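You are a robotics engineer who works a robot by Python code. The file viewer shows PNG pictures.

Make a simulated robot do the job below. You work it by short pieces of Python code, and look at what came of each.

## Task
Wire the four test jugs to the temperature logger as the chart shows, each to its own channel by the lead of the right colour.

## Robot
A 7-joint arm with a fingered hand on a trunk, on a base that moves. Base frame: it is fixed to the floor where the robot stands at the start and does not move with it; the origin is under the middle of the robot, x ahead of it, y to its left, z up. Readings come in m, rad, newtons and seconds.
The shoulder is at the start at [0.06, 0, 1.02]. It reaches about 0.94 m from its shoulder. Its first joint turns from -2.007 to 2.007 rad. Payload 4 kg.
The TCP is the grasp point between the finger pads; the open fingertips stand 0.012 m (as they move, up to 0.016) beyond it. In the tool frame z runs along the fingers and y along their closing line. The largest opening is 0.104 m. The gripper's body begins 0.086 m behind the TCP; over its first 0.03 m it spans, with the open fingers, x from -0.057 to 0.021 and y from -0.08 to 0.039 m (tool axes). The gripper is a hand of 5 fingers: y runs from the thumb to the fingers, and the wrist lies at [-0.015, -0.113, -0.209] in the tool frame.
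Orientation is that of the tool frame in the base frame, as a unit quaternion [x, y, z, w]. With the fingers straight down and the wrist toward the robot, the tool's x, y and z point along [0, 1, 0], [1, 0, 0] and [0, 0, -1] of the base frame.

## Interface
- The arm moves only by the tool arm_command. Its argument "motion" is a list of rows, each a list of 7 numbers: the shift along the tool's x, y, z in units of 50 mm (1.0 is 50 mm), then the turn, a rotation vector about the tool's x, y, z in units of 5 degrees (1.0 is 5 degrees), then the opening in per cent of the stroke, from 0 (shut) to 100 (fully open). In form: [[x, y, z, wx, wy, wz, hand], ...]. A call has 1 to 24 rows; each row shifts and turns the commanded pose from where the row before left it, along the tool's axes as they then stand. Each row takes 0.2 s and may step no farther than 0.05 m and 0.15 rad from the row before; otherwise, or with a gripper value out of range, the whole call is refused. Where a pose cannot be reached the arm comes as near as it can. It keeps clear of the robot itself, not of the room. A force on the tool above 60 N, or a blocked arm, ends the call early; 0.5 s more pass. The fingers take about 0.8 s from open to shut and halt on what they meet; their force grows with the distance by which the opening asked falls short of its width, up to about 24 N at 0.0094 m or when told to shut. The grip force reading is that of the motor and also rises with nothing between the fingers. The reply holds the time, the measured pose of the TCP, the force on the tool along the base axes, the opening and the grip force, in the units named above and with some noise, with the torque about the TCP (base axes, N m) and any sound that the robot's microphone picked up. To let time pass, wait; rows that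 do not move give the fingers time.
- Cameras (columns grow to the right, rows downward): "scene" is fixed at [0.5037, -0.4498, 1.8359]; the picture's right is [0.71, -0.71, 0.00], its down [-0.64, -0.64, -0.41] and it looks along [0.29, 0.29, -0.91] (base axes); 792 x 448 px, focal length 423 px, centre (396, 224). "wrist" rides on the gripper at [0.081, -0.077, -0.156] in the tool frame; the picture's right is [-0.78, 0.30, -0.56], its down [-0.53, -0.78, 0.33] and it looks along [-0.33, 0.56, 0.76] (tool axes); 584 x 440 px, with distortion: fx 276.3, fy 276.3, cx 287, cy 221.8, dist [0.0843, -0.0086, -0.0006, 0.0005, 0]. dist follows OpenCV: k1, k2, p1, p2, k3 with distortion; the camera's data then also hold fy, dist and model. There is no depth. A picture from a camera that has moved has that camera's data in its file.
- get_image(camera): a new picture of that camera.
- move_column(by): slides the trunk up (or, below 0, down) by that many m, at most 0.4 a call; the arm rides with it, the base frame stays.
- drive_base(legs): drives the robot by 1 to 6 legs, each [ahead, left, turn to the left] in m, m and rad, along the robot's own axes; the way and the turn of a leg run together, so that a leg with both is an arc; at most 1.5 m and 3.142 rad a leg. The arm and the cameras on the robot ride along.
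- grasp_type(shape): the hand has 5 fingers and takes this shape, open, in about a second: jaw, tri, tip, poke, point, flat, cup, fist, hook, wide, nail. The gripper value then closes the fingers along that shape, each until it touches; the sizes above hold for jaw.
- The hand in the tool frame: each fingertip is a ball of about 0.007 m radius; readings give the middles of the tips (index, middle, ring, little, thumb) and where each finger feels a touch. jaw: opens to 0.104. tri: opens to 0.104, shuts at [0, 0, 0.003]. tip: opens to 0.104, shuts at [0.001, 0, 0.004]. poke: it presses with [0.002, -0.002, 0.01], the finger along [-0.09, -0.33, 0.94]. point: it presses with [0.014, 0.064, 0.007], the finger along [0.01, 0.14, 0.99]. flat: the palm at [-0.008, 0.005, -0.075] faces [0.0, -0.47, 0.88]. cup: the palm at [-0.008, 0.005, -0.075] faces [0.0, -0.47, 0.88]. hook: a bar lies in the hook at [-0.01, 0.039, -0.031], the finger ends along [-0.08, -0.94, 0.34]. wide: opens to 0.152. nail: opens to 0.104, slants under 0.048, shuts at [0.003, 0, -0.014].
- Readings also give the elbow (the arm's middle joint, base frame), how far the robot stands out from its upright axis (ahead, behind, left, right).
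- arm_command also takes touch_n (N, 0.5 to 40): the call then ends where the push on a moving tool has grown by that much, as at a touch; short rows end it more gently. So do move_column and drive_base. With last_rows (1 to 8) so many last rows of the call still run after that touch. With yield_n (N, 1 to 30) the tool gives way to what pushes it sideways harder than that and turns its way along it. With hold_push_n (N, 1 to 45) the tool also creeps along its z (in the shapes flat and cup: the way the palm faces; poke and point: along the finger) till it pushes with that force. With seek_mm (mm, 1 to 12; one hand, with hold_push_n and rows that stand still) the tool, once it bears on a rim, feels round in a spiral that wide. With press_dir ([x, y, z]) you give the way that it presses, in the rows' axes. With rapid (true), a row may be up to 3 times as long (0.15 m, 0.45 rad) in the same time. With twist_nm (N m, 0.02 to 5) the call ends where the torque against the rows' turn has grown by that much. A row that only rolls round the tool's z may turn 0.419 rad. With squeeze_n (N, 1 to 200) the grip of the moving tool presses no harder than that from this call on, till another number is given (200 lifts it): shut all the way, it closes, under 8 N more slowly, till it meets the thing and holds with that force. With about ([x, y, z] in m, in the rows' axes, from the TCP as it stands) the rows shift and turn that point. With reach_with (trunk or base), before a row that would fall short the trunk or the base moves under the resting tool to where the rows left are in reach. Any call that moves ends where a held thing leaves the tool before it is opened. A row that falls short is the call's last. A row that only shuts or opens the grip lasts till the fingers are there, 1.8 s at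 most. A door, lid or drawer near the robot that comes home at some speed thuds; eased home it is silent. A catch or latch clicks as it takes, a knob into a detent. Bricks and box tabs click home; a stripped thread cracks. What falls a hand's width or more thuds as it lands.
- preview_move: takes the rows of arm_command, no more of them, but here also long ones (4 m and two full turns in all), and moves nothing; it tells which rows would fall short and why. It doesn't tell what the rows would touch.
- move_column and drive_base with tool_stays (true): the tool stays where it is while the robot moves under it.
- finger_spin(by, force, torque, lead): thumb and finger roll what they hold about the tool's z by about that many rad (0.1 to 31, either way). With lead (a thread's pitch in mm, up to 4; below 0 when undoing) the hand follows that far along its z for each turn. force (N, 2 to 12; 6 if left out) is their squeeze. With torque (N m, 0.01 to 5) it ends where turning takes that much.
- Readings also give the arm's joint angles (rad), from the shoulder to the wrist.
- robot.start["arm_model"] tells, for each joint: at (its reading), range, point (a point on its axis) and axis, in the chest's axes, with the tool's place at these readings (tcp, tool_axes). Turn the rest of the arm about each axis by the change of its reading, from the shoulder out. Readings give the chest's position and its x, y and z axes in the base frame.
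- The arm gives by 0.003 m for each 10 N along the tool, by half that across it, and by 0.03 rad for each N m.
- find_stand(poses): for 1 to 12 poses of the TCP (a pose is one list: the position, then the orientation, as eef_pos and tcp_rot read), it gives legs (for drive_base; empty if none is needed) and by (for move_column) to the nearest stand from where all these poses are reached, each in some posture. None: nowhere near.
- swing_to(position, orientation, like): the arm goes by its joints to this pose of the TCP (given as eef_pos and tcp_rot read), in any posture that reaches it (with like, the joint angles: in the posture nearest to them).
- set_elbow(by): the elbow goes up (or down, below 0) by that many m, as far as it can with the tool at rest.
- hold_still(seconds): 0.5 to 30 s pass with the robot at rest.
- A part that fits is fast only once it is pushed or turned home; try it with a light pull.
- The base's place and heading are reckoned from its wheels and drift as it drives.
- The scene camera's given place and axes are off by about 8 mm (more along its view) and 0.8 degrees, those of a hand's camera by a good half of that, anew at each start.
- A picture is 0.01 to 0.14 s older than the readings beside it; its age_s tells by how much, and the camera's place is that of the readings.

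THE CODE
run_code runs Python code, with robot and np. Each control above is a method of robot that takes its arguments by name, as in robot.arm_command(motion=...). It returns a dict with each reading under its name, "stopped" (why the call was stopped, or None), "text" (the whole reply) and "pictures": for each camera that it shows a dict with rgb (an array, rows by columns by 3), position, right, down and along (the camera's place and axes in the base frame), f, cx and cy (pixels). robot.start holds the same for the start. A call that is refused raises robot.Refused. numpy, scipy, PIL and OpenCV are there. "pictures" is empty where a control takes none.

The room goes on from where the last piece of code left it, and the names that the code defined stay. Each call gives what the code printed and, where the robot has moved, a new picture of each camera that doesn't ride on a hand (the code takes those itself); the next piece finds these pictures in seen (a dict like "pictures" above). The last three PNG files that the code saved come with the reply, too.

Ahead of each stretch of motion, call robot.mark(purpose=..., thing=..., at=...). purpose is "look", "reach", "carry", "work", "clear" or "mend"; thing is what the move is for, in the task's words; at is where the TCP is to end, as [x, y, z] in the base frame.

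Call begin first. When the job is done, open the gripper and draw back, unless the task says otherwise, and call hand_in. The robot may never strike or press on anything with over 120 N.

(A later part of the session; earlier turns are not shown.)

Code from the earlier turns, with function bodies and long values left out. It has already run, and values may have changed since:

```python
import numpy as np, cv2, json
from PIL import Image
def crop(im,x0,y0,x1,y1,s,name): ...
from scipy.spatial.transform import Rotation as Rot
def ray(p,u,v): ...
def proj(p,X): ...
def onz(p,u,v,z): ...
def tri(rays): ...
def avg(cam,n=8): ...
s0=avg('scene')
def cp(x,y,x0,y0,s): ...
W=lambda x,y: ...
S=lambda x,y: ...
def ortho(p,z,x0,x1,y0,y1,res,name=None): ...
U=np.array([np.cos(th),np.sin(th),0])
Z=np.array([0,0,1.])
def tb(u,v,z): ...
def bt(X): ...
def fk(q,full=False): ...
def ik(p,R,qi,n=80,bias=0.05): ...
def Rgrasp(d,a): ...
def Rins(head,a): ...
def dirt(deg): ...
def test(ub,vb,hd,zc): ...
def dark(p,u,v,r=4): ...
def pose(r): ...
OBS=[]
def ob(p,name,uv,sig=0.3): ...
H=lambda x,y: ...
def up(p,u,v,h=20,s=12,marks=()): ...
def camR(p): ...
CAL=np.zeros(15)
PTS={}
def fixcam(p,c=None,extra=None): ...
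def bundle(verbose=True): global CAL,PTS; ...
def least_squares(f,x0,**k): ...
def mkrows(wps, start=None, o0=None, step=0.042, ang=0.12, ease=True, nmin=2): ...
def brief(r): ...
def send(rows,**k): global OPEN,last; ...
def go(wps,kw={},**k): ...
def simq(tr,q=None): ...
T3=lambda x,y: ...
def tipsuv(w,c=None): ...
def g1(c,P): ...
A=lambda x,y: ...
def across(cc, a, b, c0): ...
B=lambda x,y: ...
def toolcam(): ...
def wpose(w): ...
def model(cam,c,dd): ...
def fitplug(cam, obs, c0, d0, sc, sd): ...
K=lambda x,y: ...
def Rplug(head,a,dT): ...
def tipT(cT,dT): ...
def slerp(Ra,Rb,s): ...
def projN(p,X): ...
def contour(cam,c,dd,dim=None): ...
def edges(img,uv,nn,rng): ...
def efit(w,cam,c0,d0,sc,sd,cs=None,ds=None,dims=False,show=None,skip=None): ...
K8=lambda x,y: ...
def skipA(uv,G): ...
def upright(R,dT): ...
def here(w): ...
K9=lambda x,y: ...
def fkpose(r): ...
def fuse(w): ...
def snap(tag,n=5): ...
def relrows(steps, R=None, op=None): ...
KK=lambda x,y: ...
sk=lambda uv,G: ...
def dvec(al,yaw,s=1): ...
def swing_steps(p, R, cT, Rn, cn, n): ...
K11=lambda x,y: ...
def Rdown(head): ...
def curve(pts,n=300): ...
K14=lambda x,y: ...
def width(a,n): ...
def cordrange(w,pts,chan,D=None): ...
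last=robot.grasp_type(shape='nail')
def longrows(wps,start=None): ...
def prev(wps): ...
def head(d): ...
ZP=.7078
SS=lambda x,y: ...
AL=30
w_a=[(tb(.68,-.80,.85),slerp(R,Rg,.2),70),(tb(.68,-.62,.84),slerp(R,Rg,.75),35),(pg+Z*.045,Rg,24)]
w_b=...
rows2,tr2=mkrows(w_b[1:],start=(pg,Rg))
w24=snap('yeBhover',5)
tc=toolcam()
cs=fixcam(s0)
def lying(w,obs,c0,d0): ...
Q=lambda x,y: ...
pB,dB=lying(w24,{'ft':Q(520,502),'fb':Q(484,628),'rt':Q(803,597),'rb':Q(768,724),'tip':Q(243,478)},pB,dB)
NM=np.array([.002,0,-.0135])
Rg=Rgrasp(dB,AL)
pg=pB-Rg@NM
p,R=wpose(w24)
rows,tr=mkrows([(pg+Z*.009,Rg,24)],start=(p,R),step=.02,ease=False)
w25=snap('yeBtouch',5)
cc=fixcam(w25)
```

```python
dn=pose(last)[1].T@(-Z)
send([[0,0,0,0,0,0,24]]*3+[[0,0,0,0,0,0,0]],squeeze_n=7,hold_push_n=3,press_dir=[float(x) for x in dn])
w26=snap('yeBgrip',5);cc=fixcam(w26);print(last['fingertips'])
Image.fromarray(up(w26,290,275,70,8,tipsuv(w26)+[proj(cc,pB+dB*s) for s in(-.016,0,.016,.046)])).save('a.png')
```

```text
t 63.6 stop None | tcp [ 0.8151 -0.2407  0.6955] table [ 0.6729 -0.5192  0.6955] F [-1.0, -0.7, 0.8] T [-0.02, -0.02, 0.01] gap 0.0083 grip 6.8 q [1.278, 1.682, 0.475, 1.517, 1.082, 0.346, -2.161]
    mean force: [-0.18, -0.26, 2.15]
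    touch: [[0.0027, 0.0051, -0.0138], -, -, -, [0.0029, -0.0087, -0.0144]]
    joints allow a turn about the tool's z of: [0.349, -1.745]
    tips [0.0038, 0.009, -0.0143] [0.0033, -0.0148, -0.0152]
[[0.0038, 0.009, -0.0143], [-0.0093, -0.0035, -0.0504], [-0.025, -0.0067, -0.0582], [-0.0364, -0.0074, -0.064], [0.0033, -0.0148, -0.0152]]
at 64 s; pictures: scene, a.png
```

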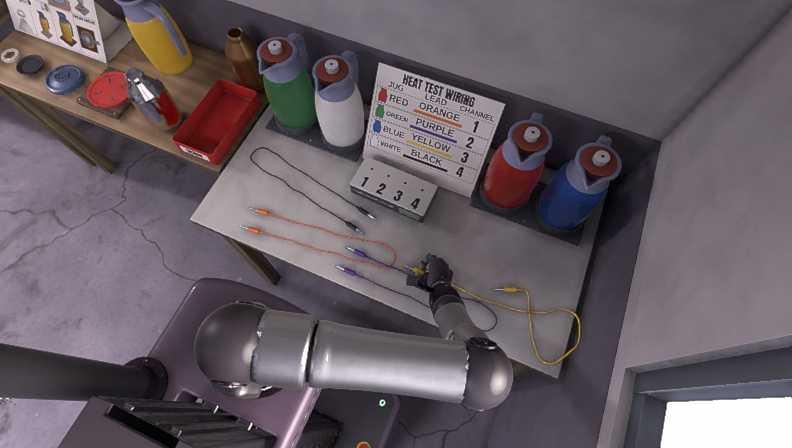

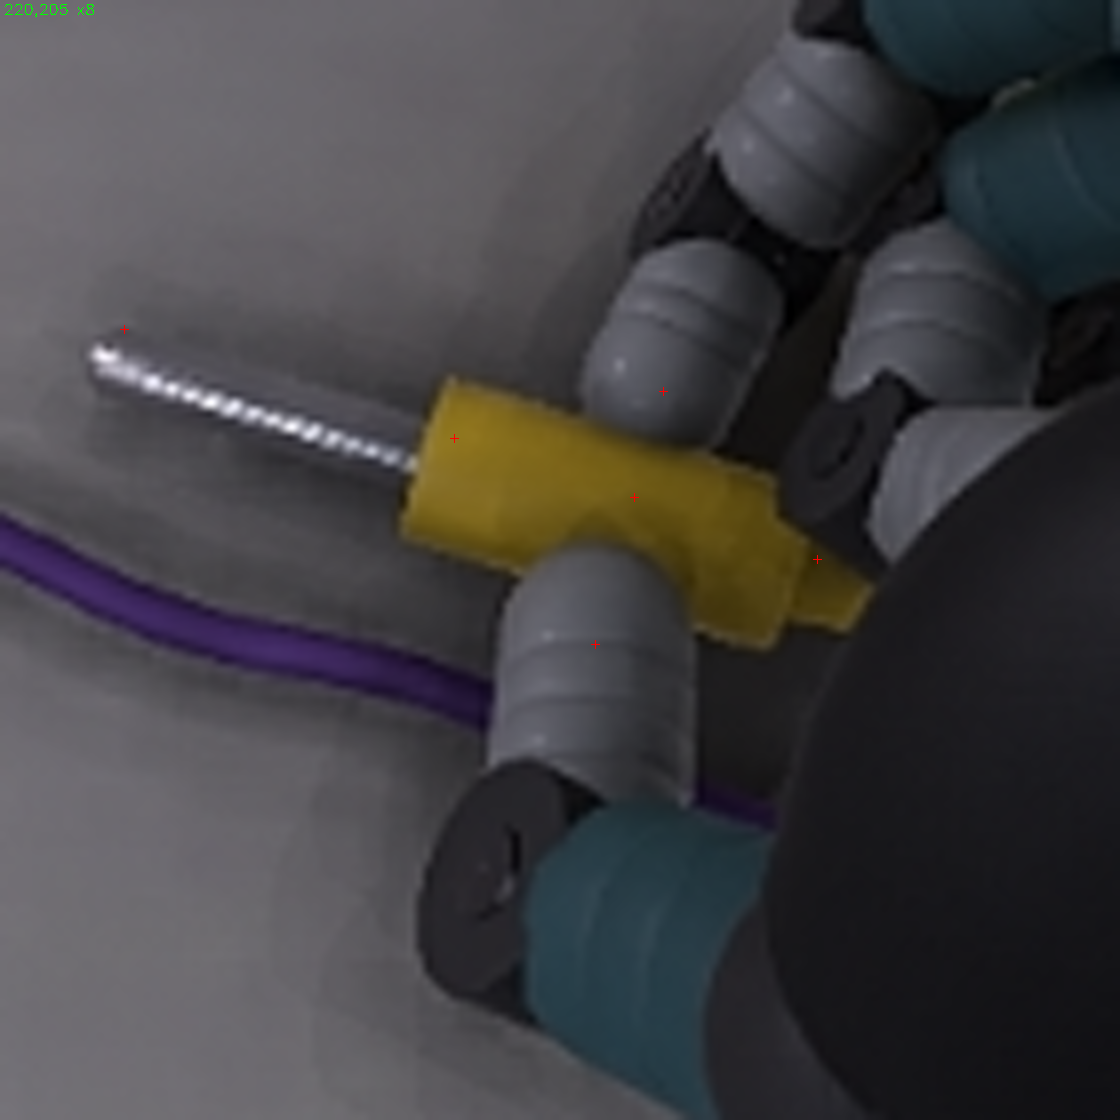

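```python
robot.mark(purpose='carry',thing='yellow lead, plug for channel 3',at=list(map(float,PTS['h3']+Z*.04)))
send(relrows([([0,0,.004],),([0,0,.006],),([0,0,.008],)],op=0),squeeze_n=15)
w27=snap('yeBlift',5);cc=fixcam(w27);print(last['fingertips'])
Q=lambda x,y:cp(x,y,220,205,8)
p,R=wpose(w26);dn=R.T@(-Z)
c0,d0=fitplug(tc,{'ft':Q(447,376),'fb':Q(400,536),'rb':Q(770,652),'tip':Q(82,352)},R.T@(pB-p),R.T@dB,np.vstack([np.eye(3)/.003,dn/.0007]),np.vstack([np.eye(3)/.2,dn/.005]));print(c0,d0)
Image.fromarray(up(w27,290,275,70,8,[proj(tc,x) for x in model(tc,c0,d0).values()])).save('a.png')
```

```text
t 64.8 stop None | tcp [ 0.8162 -0.2416  0.7135] table [ 0.6736 -0.5204  0.7135] F [0.2, 0.1, -0.5] T [0.01, -0.03, -0.02] gap 0.0049 grip 15.4 q [1.293, 1.635, 0.487, 1.571, 1.084, 0.332, -2.154]
    touch: [[0.003, 0.0056, -0.0118], -, -, -, [0.0033, -0.0096, -0.0129]]
    joints allow a turn about the tool's z of: [0.349, -2.269]
    tips [0.0027, 0.0095, -0.0133] [0.0033, -0.0148, -0.0152]
[[0.0027, 0.0095, -0.0133], [-0.0079, -0.003, -0.0589], [-0.0249, -0.0061, -0.0653], [-0.0367, -0.0059, -0.0694], [0.0033, -0.0148, -0.0152]]
  res px [-0.   0.1 -0.2 -0.  -0.2 -0.2  0.5  0.2]
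[ 0.0045 -0.0027 -0.0113] [ 0.8661 -0.0258  0.4992]
at 65 s; pictures: scene, a.png
```

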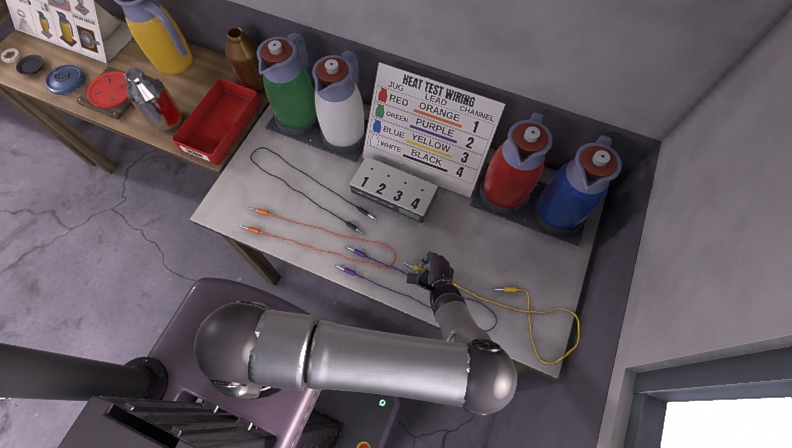

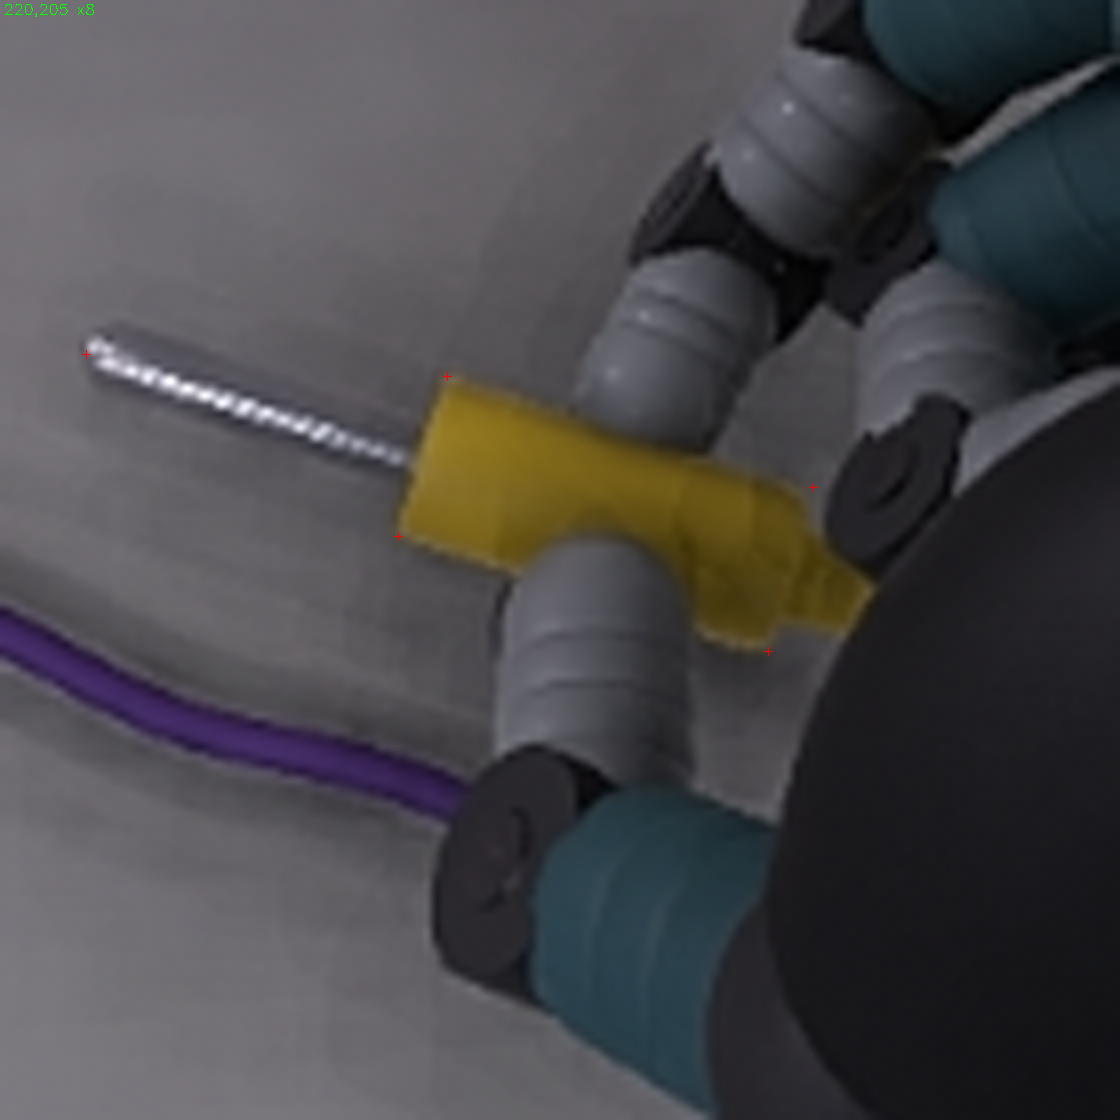

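```python
def skipN(uv,G):
    return (np.linalg.norm(uv-np.array([300.,254.]),axis=1)<11)|((G=='bodyb')&(uv[:,0]>281)&(uv[:,0]<310))|((G=='rear')&(uv[:,1]>268)&(uv[:,1]<285))
a=efit(w27,tc,c0,d0,np.eye(3)/.001,np.eye(3)/.1,skip=skipN);cT,dT=a[:2]
Image.fromarray(a[3]).save('c.png')
Ri=Rplug(-30,AL,dT);p,R=wpose(w27);tT=tipT(cT,dT)
ph=PTS['h3']+Z*.016-Ri@tT
wps=[(p+Z*.05+U*.025,slerp(R,Ri,.15),0),(tb(.80,-.44,.825),slerp(R,Ri,.7),0),(ph,Ri,0)]
rows,tr=mkrows(wps,start=(p,R),step=.03,ang=.11)
print([np.round(bt(pp+RR@tT),3) for pp,RR in tr[::2]])
if prev(wps): send(rows,squeeze_n=12)
w28=snap('h3hover',5);cc=fixcam(w28)
Image.fromarray(up(w28,265,270,85,7,[proj(tc,x) for x in model(tc,cT,dT).values()]+[proj(cc,PTS['h3'])])).save('a.png')
crop(w28['rgb'],0,0,584,440,2,'b.png')
```

```text
c [ 0.0039 -0.0024 -0.01  ] d [ 0.8829 -0.0215  0.4692] alpha 28.0 yaw -1.2 sd [0.0002 0.0003 0.0005 0.0101 0.0052 0.01  ] dim  {np.str_('bodyb'): -0.0, np.str_('bodyt'): 0.0, np.str_('front'): 0.0, np.str_('pinb'): 0.62, np.str_('pint'): 0.44, np.str_('rear'): 0.16, np.str_('tip'): -0.18}
[array([ 0.674, -0.476,  0.736]), array([ 0.689, -0.475,  0.766]), array([ 0.705, -0.467,  0.779]), array([ 0.723, -0.453,  0.788]), array([ 0.746, -0.436,  0.793]), array([ 0.773, -0.42 ,  0.792]), array([ 0.809, -0.407,  0.786]), array([ 0.856, -0.394,  0.778]), array([ 0.89 , -0.386,  0.772])]
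every row is in reach
t 69.3 stop None | tcp [ 0.9799 -0.0358  0.815 ] table [ 0.9006 -0.3877  0.815 ] F [0.5, 0.2, 0.2] T [-0.01, -0.02, -0.01] gap 0.0047 grip 11.4 q [0.962, 1.92, 0.988, 1.614, -0.515, -0.646, -2.424]
    touch: [[0.0033, 0.0037, -0.0117], -, -, -, [0.0018, -0.009, -0.0124]]
    joints allow a turn about the tool's z of: [0.0, -2.793]
    tips [0.0027, 0.0095, -0.0133] [0.0017, -0.0139, -0.0145]
at 69 s; pictures: scene, c.png, a.png, b.png
```

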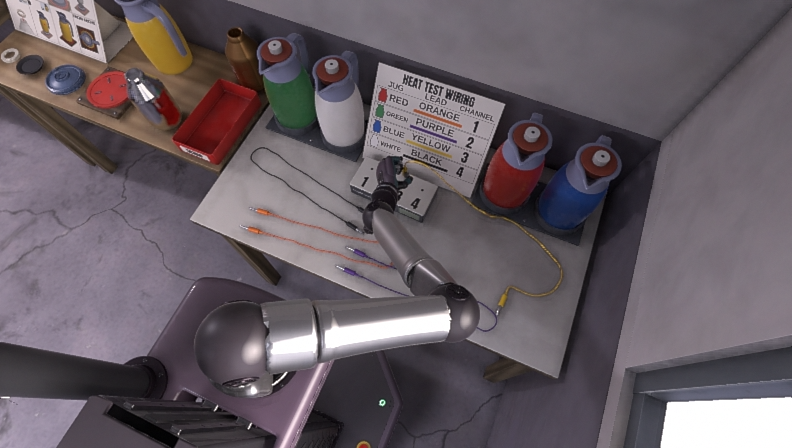

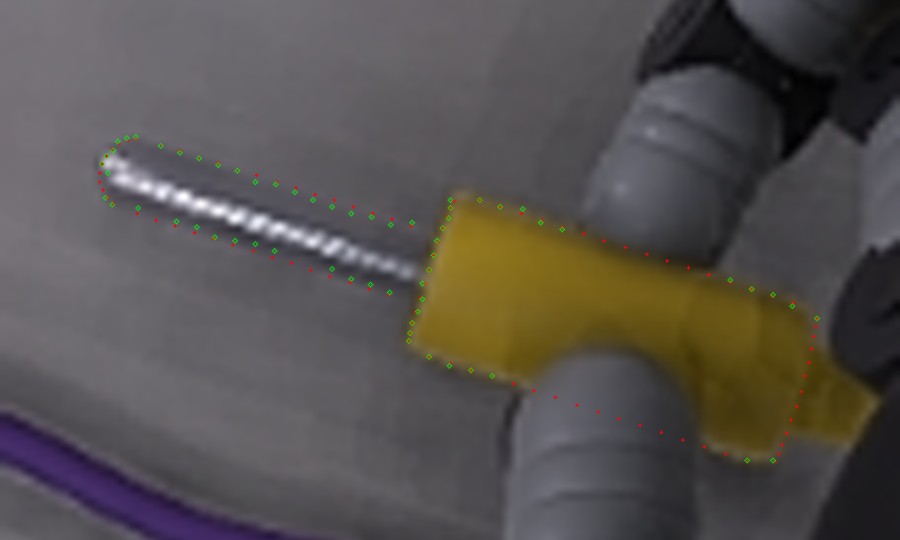

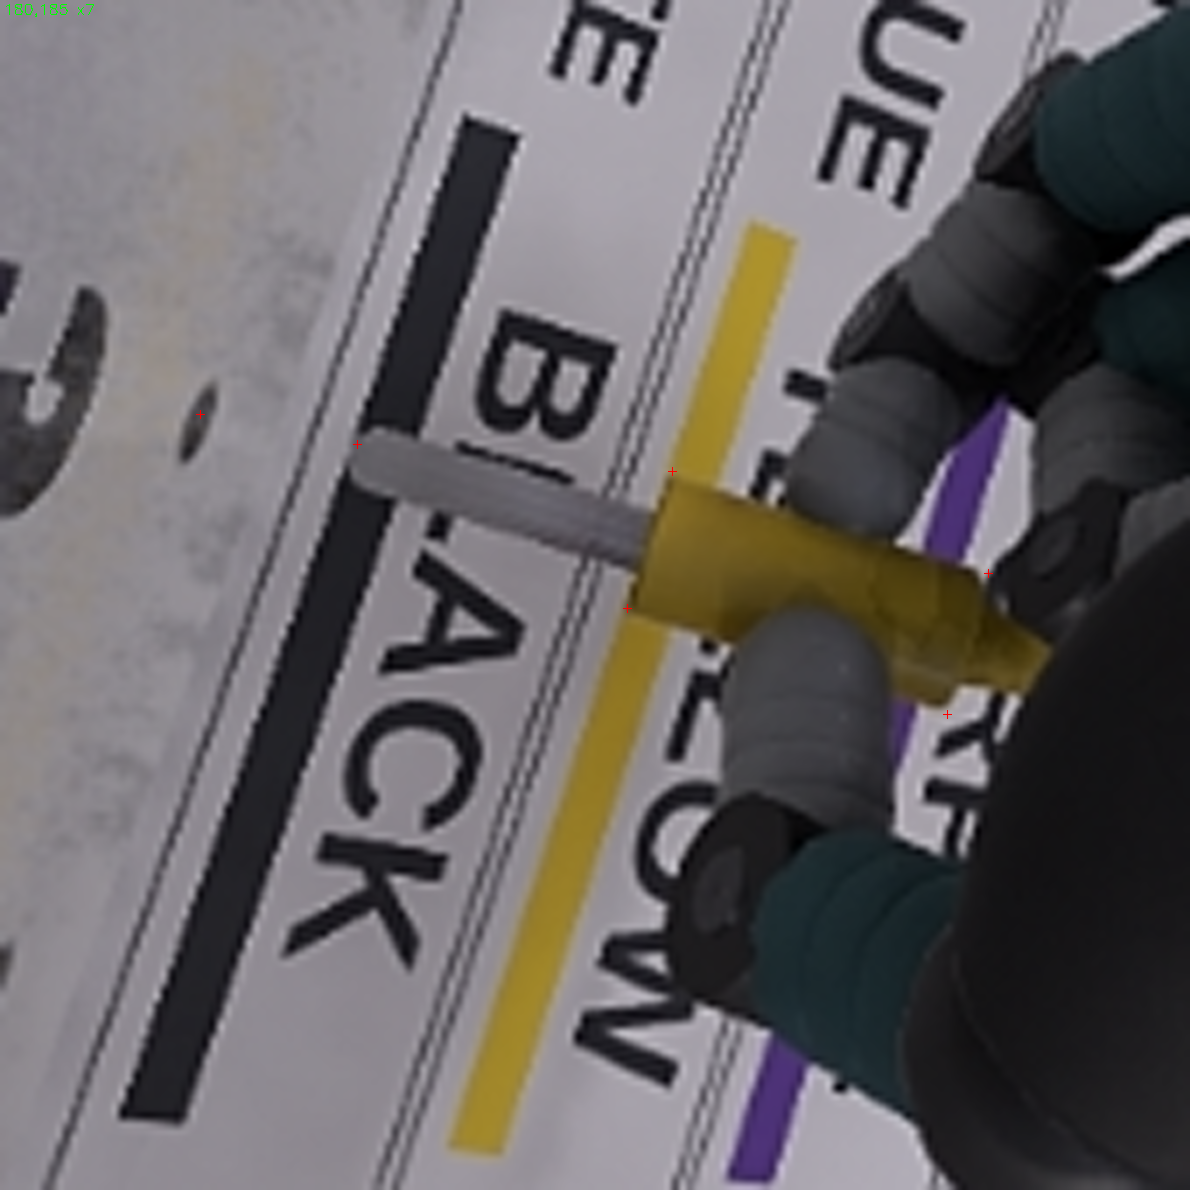

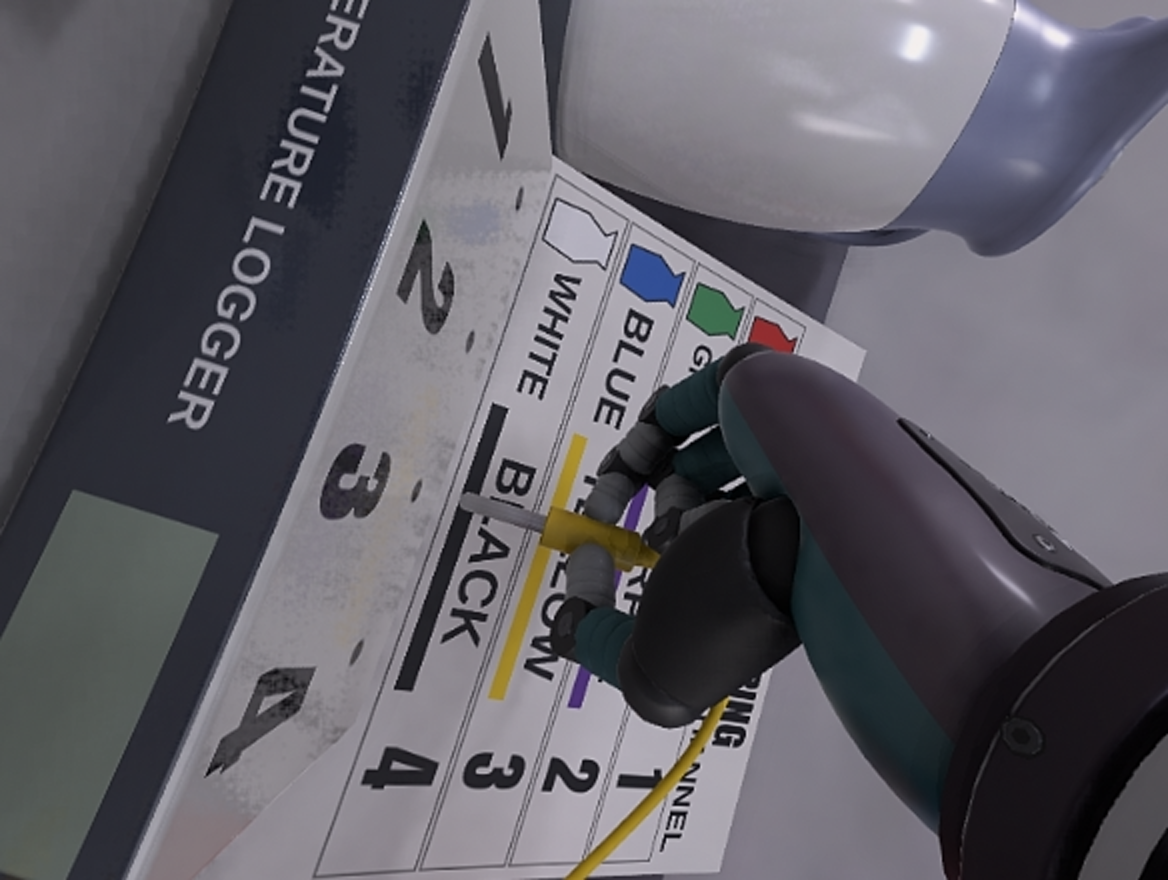

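```python
def dark2(p,u,v,r=7):
    # centroid of the one dark blob round (u,v)
    from scipy.ndimage import label
    g=cv2.resize(p['rgb'].astype(np.float32).mean(2)[int(v)-r:int(v)+r+1,int(u)-r:int(u)+r+1],None,fx=8,fy=8,interpolation=cv2.INTER_CUBIC)
    x0,y0=int(u)-r,int(v)-r;ci,cj=int((v-y0+.5)*8),int((u-x0+.5)*8)
    lo=g[ci-8:ci+9,cj-8:cj+9].min();hi=np.median(g);L,_=label(g<(lo+hi)/2)
    sub=g[ci-8:ci+9,cj-8:cj+9];k=np.unravel_index(sub.argmin(),sub.shape);m=L==L[ci-8+k[0],cj-8+k[1]]
    yy,xx=np.nonzero(m);return (x0+(xx.mean()+.5)/8-.5,y0+(yy.mean()+.5)/8-.5)
for n,a_ in zip(('h1','h2','h3','h4'),((520,199),(470,341),(416,490),(357,652))): ob(w28,n,dark2(w28,*H(*a_),r=8))
bundle(False);tc=toolcam();print(CAL,{k:bt(PTS[k]) for k in('h1','h3','h4')})
cc=fixcam(w28)
for o in OBS[-4:]: print(o[1],o[2]-proj(cc,PTS[o[1]]))
Q=lambda x,y:cp(x,y,180,185,7)
c1,d1=fitplug(tc,{'ft':Q(673,476),'fb':Q(631,612),'rb':Q(943,708),'tip':Q(350,455)},cT,dT,np.eye(3)/.0007,np.eye(3)/.1);print(c1,d1)
a=efit(w28,tc,cT,dT,np.eye(3)/.0007,np.eye(3)/.1,cs=c1,ds=d1,skip=skipN)
p,R=wpose(w28)
for c_,d_ in((c1,d1),a[:2]): print('tip',bt(p+R@tipT(c_,d_)),'dir',bt(R@d_))
print('hole by ray',bt(onz(cc,*OBS[-2][2],PTS['h3'][2])))
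Image.fromarray(np.vstack([a[3],cv2.resize(np.hstack([up(o[0],*o[2],10,12,[o[2]]) for o in OBS[-4:]]),(900,225))])).save('a.png')
```

```text
[-0.0033 -0.0003 -0.008  -0.0016 -0.0042 -0.0041  0.0012 -0.0017 -0.0026
 -0.0027  0.0035 -0.0002  0.0009 -0.0045 -0.0033] {'h1': array([ 0.8953, -0.2762,  0.756 ]), 'h3': array([ 0.8907, -0.3859,  0.7559]), 'h4': array([ 0.8884, -0.4408,  0.7558])}
h1 [0.0871 0.3723]
h2 [0.1067 0.0965]
h3 [-0.1341  0.4504]
h4 [-0.0666  0.0219]
  res px [-0.4 -0.3 -0.4  0.2  0.7  0.3 -0.1 -0.2]
[ 0.0034 -0.0017 -0.01  ] [ 0.9042 -0.0707  0.4211]
  c [ 0.0036 -0.0018 -0.0096] d [ 0.904  -0.0608  0.4231] alpha 25.1 yaw -3.5 sd [0.0002 0.0002 0.0004 0.0105 0.0056 0.011 ] dim  {np.str_('bodyb'): 0.09, np.str_('bodyt'): 0.05, np.str_('front'): -0.08, np.str_('pinb'): 0.03, np.str_('pint'): 0.05, np.str_('rear'): 0.25, np.str_('tip'): 0.09}
tip [ 0.8879 -0.3842  0.7715] dir [-0.0686 -0.0183 -0.9975]
tip [ 0.8884 -0.384   0.7711] dir [-0.0621 -0.0106 -0.998 ]
hole by ray [ 0.8907 -0.3862  0.7559]
at 69 s; pictures: a.png
```

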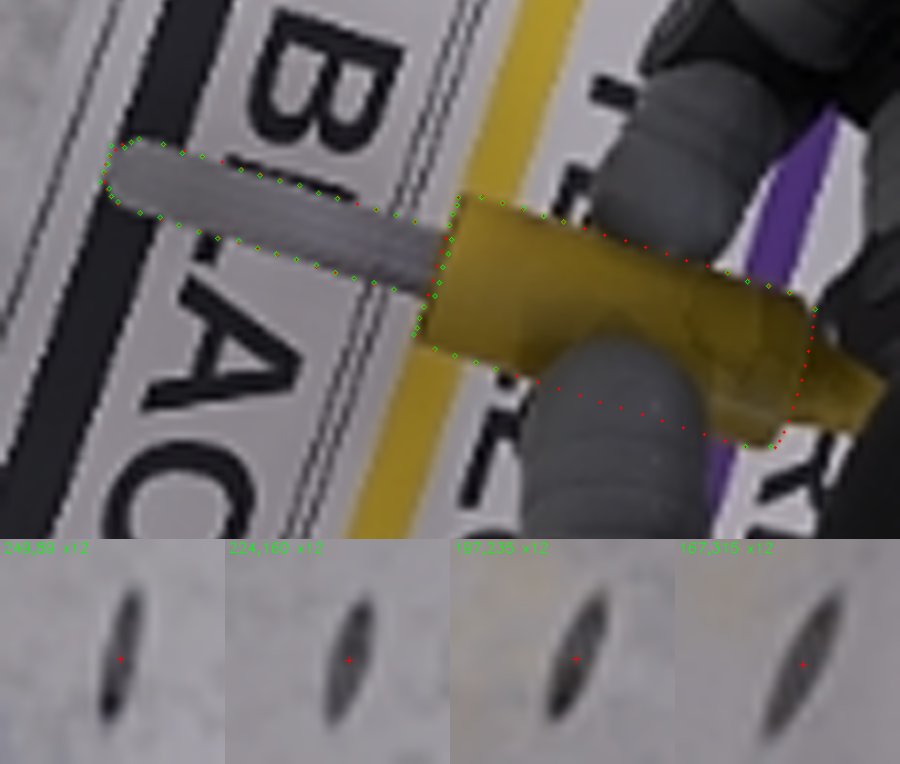

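```python
robot.mark(purpose='work',thing='yellow plug into channel 3',at=list(map(float,PTS['h3']+Z*.013)))
st=[(tb(.0009,-.0012,-.004),),(tb(.0006,-.0008,-.005),)]+[([0,0,-.003],)]*7
send(relrows(st),touch_n=3)
w29=snap('h3touch',5);cc=fixcam(w29)
Image.fromarray(up(w29,265,270,65,9,[proj(cc,PTS['h3'])])).save('a.png')
p,R=wpose(w29);print('tip',bt(p+R@tipT(*a[:2])))
```

```text
t 71.8 stop stopped in row 9: the force on the tool changed by as much as was asked; the commanded pose now lies on the row's line, as far along as the tool got | tcp [ 0.9825 -0.0379  0.7895] table [ 0.9023 -0.3906  0.7895] F [-1.5, 1.4, -1.2] T [0.01, 0.03, -0.01] gap 0.0047 grip 12.0 q [0.902, 1.895, 0.904, 1.546, -0.602, -0.67, -2.248]
    touch: [[0.0042, 0.0045, -0.0108], -, -, -, [0.0014, -0.0087, -0.0131]]
    joints allow a turn about the tool's z of: [0.0, -2.793]
    stopped in row 9: the force on the tool changed by as much as was asked; the commanded pose now lies on the row's line, as far along as the tool got
    tips [0.0027, 0.0095, -0.0133] [0.0033, -0.0137, -0.015]
tip [ 0.8896 -0.3883  0.7456]
at 72 s; pictures: scene, a.png
```

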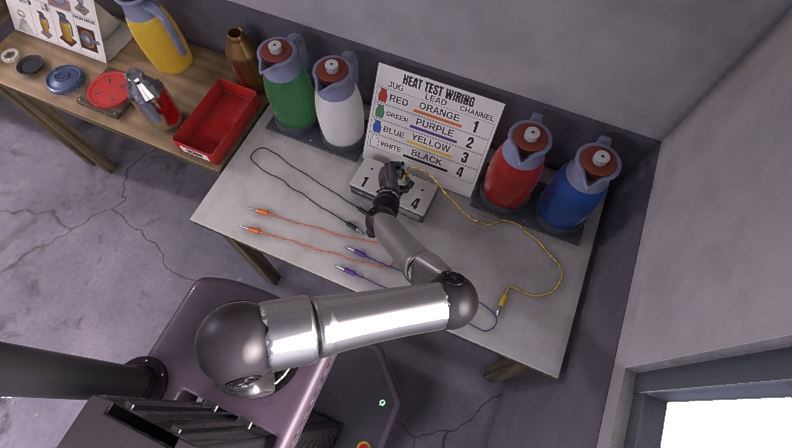

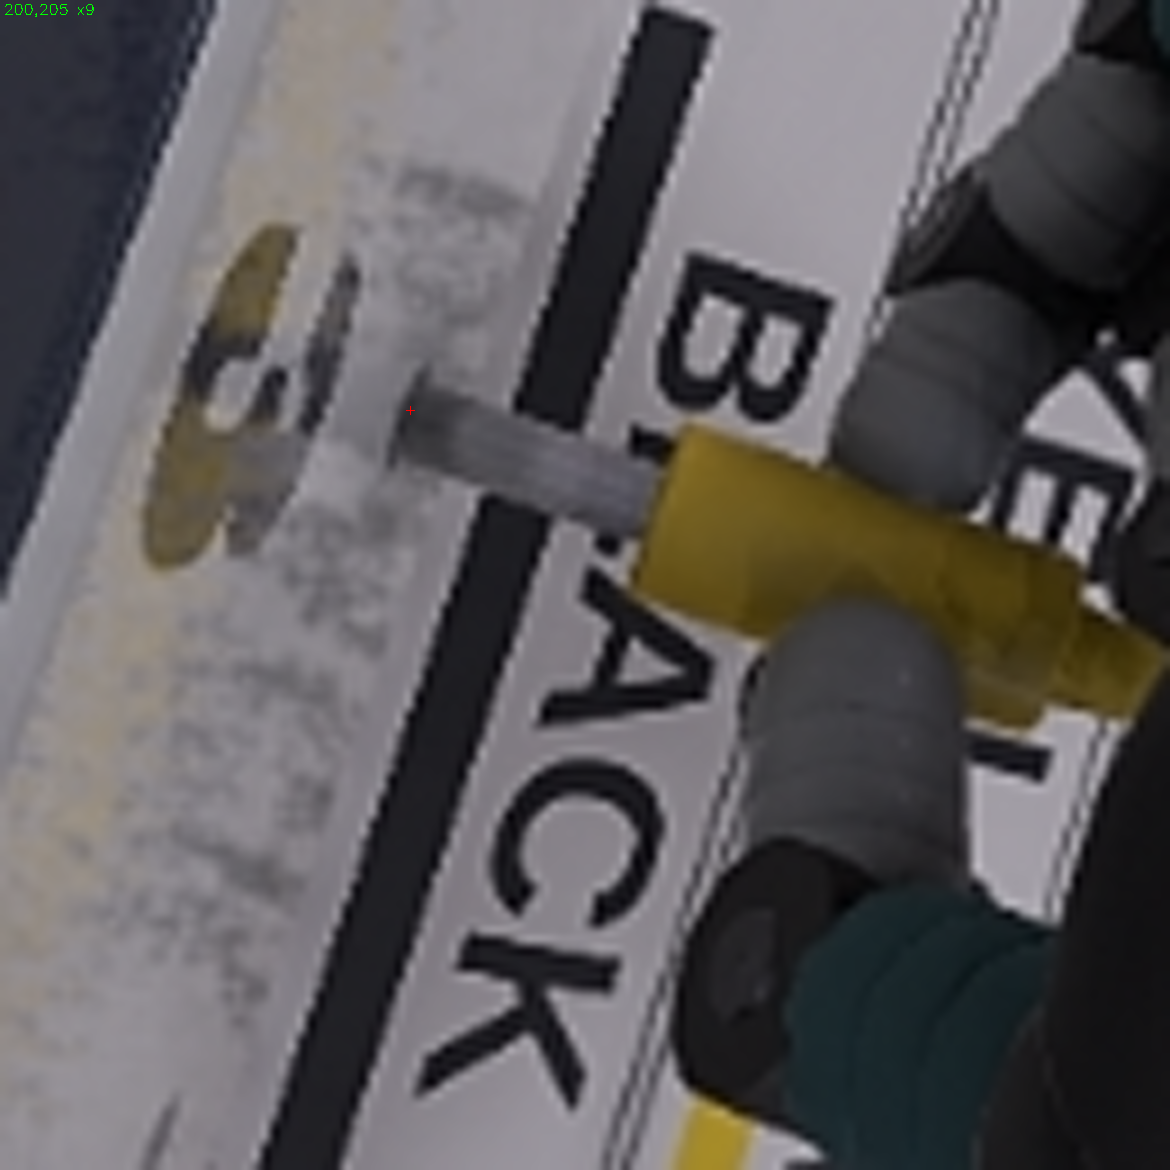

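```python
st=[(tb(-.0007,.0012,-.002),)]+[([0,0,-.003],)]*8
send(relrows(st),touch_n=8)
w30=snap('h3push',5);cc=fixcam(w30)
Image.fromarray(up(w30,275,270,65,9,[proj(cc,PTS['h3'])])).save('a.png')
p,R=wpose(w30);print('tip',bt(p+R@tipT(*a[:2])))
```

```text
t 73.5 stop stopped in row 6: the force on the tool changed by as much as was asked; the commanded pose now lies on the row's line, as far along as the tool got | tcp [ 0.9812 -0.038   0.78  ] table [ 0.9011 -0.3903  0.78  ] F [-2.8, -0.2, -2.1] T [0.07, -0.04, 0.01] gap 0.0058 grip 11.6 q [0.862, 1.88, 0.857, 1.524, -0.623, -0.7, -2.169]
    touch: [[0.0036, 0.0053, -0.0113], -, -, -, [0.0027, -0.0083, -0.0131]]
    joints allow a turn about the tool's z of: [0.0, -2.793]
    stopped in row 6: the force on the tool changed by as much as was asked; the commanded pose now lies on the row's line, as far along as the tool got
    tips [0.0027, 0.0095, -0.0133] [0.0012, -0.0128, -0.0143]
tip [ 0.8883 -0.387   0.7356]
at 74 s; pictures: scene, a.png
```

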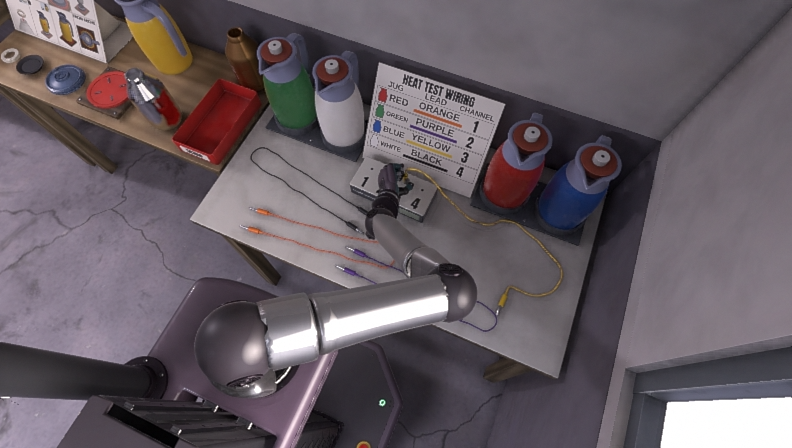

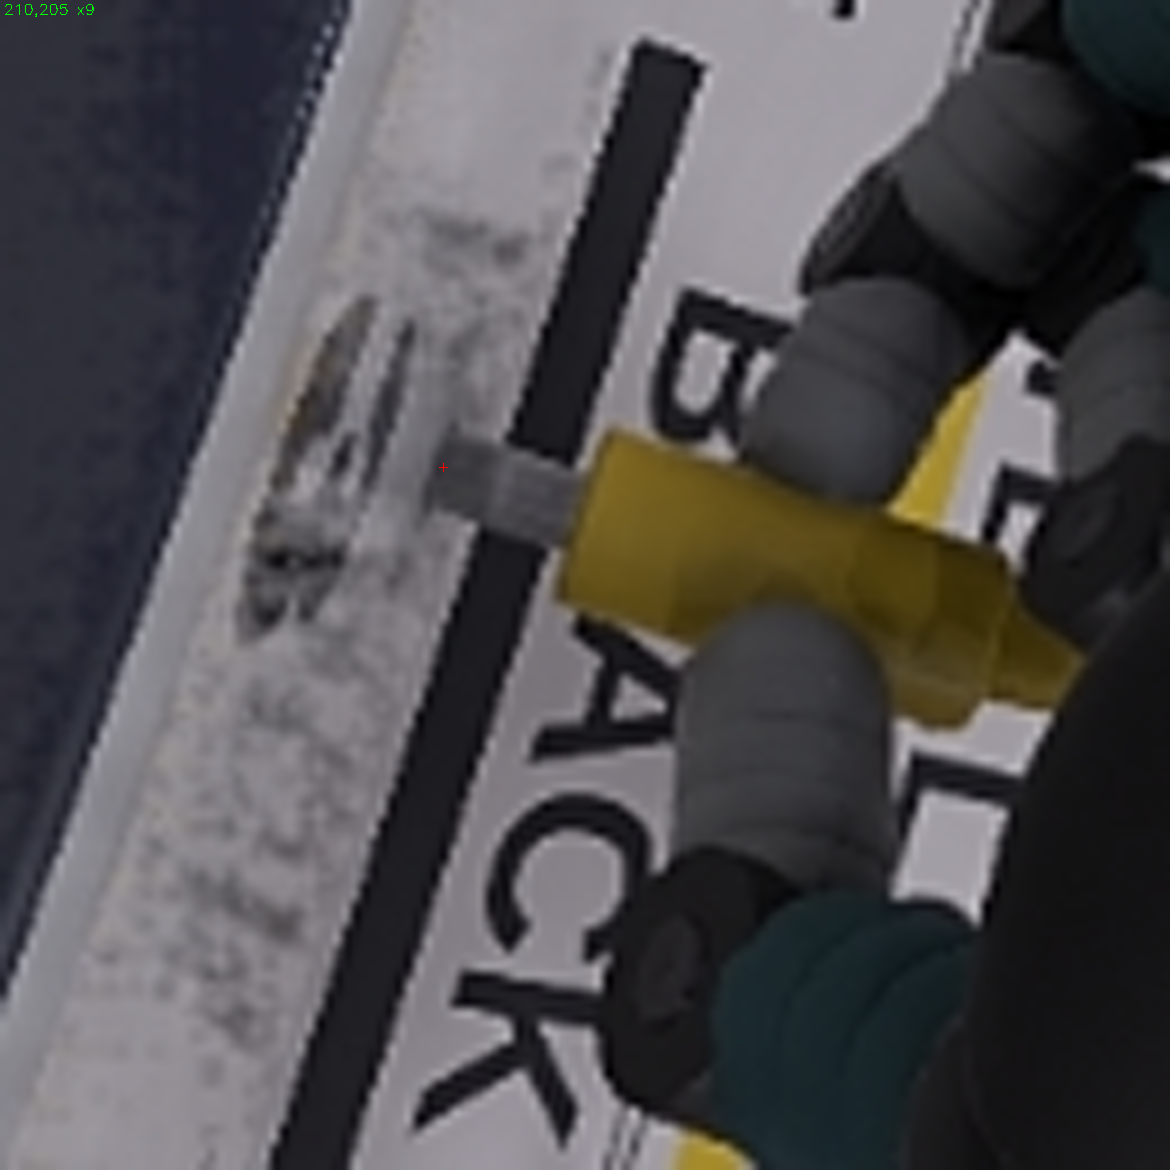

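```python
st=[([-.0013,0,-.001],)]+[([0,0,-.003],)]*6
send(relrows(st),touch_n=16)
w31=snap('h3push2',5);cc=fixcam(w31)
Image.fromarray(up(w31,285,270,65,9,[proj(cc,PTS['h3'])])).save('a.png')
p,R=wpose(w31);print('tip',bt(p+R@tipT(*a[:2])))
```

```text
t 75.4 stop None | tcp [ 0.981  -0.0384  0.7663] table [ 0.9007 -0.3906  0.7663] F [-2.3, -0.8, 10.0] T [0.03, 0.14, 0.04] gap 0.0062 grip 11.6 q [0.822, 1.88, 0.812, 1.484, -0.658, -0.728, -2.089]
    touch: [[0.0034, 0.0049, -0.0105], -, -, -, [-0.0003, -0.0085, -0.0143]]
    joints allow a turn about the tool's z of: [0.0, -2.793]
    tips [0.0027, 0.0095, -0.0133] [-0.0006, -0.0132, -0.0166]
tip [ 0.8888 -0.3868  0.722 ]
at 75 s; pictures: scene, a.png
```

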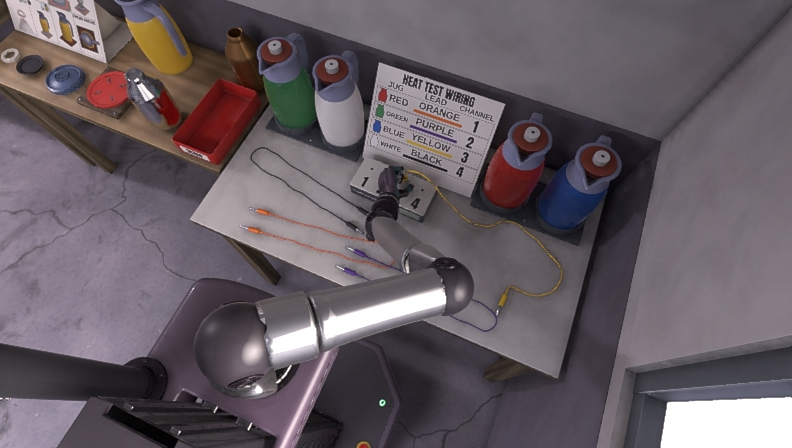

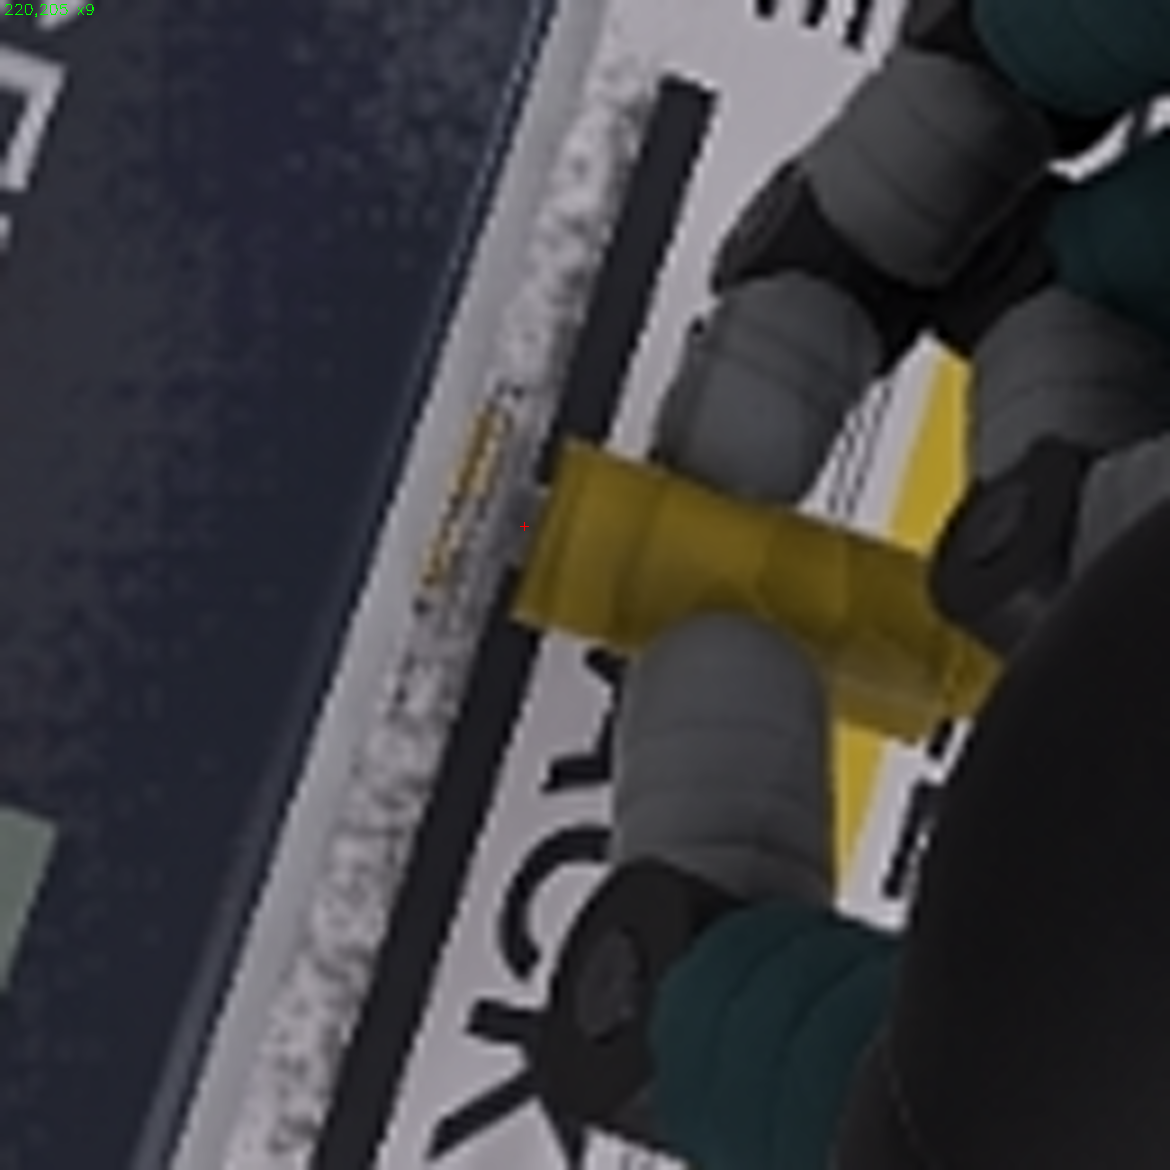

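```python
send(relrows([([-.0005,0,-.0015],),([0,0,-.0015],),([0,0,0],),([0,0,0],)]),touch_n=10)
w32=snap('h3push3',5);cc=fixcam(w32)
Image.fromarray(np.hstack([up(w31,283,264,22,18,[proj(fixcam(w31),PTS['h3'])]),up(w32,283,264,22,18,[proj(cc,PTS['h3'])])])).save('a.png')
```

```text
t 76.5 stop None | tcp [ 0.9796 -0.0378  0.7648] table [ 0.8996 -0.3895  0.7648] F [-2.5, -1.1, 12.3] T [0.0, 0.11, 0.01] gap 0.0059 grip 12.2 q [0.82, 1.885, 0.81, 1.477, -0.665, -0.73, -2.084]
    mean force: [-1.68, -1.17, 11.98]
    touch: [[0.0026, 0.0051, -0.011], -, -, -, [-0.0002, -0.008, -0.0125]]
    joints allow a turn about the tool's z of: [0.0, -2.793]
    heard: snap
    tips [0.0027, 0.0095, -0.0133] [-0.0006, -0.0132, -0.0166]
at 77 s; pictures: scene, a.png
```

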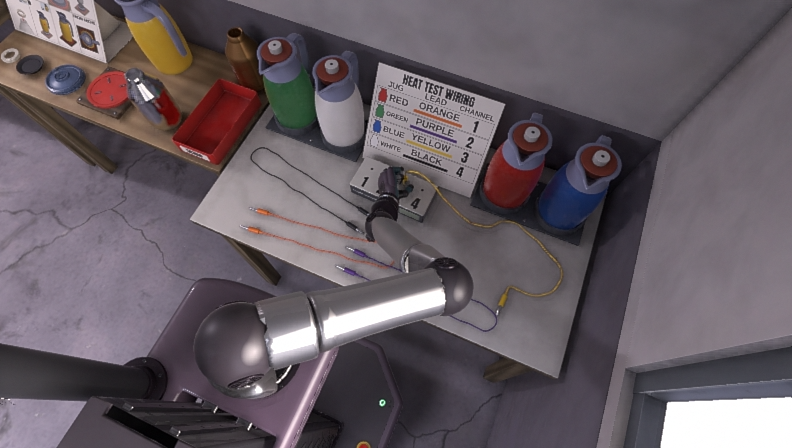

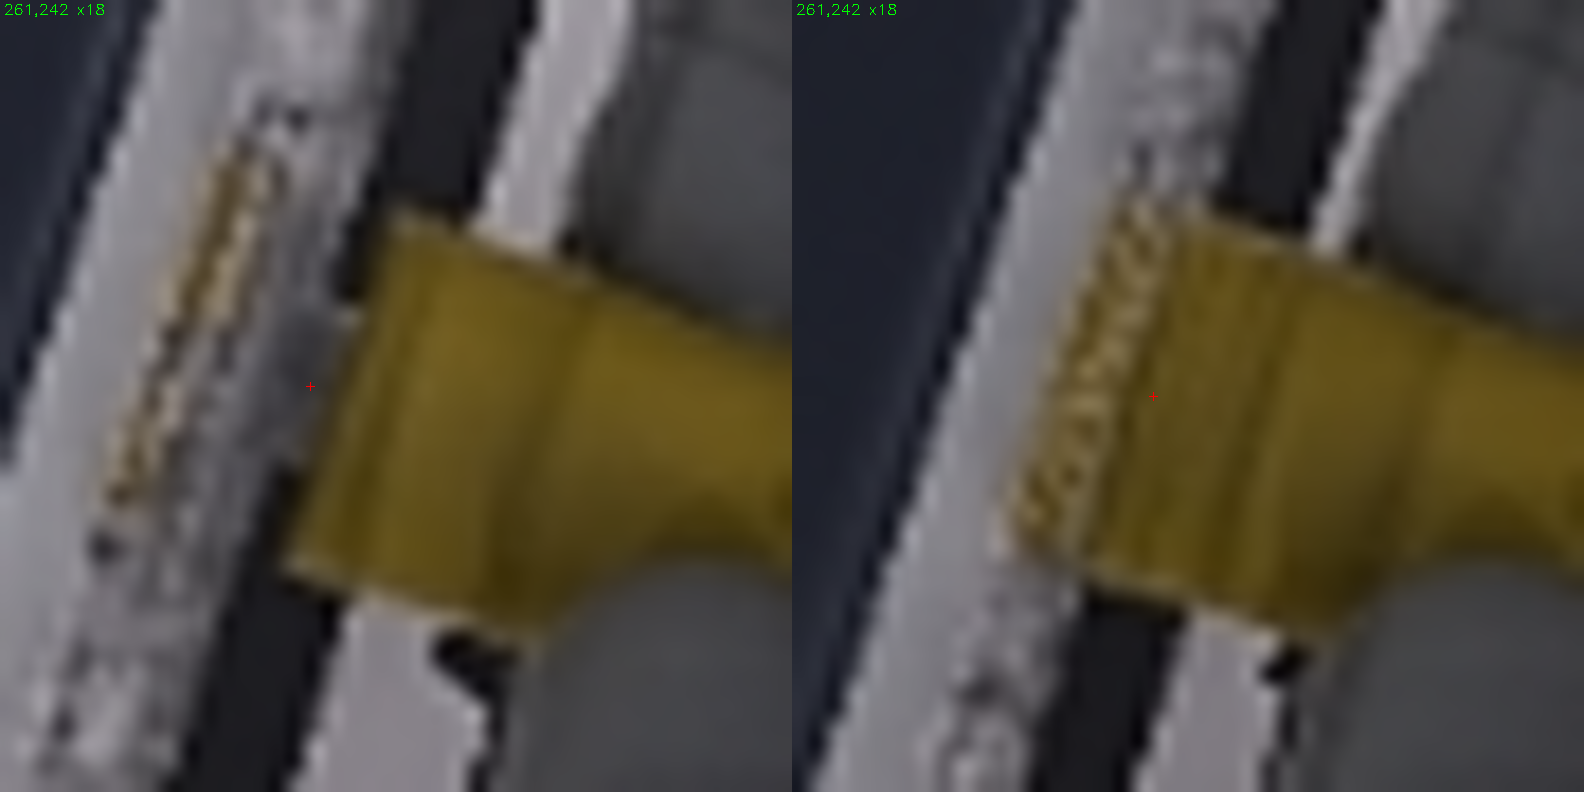

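```python
send(relrows([([0,0,.003],),([0,0,.003],),([0,0,0],),([0,0,0],),([0,0,0],)]))
w33=snap('h3pull',4);cc=fixcam(w33)
Image.fromarray(up(w33,283,264,30,12,[proj(cc,PTS['h3'])])).save('a.png')
s=avg('scene',6);crop(s['rgb'],330,130,600,340,6,'b.png')
```

```text
t 77.6 stop None | tcp [ 0.9801 -0.0372  0.7661] table [ 0.9003 -0.3891  0.7661] F [-0.6, -0.5, 2.7] T [0.03, 0.01, 0.02] gap 0.0061 grip 12.1 q [0.82, 1.876, 0.808, 1.485, -0.654, -0.731, -2.089]
    mean force: [-0.17, -0.65, 3.35]
    touch: [[0.0044, 0.0048, -0.0114], -, -, -, [0.0018, -0.0085, -0.0125]]
    joints allow a turn about the tool's z of: [0.0, -2.793]
    tips [0.0027, 0.0095, -0.0133] [0.0012, -0.0128, -0.0149]
at 78 s; pictures: scene, a.png, b.png
```

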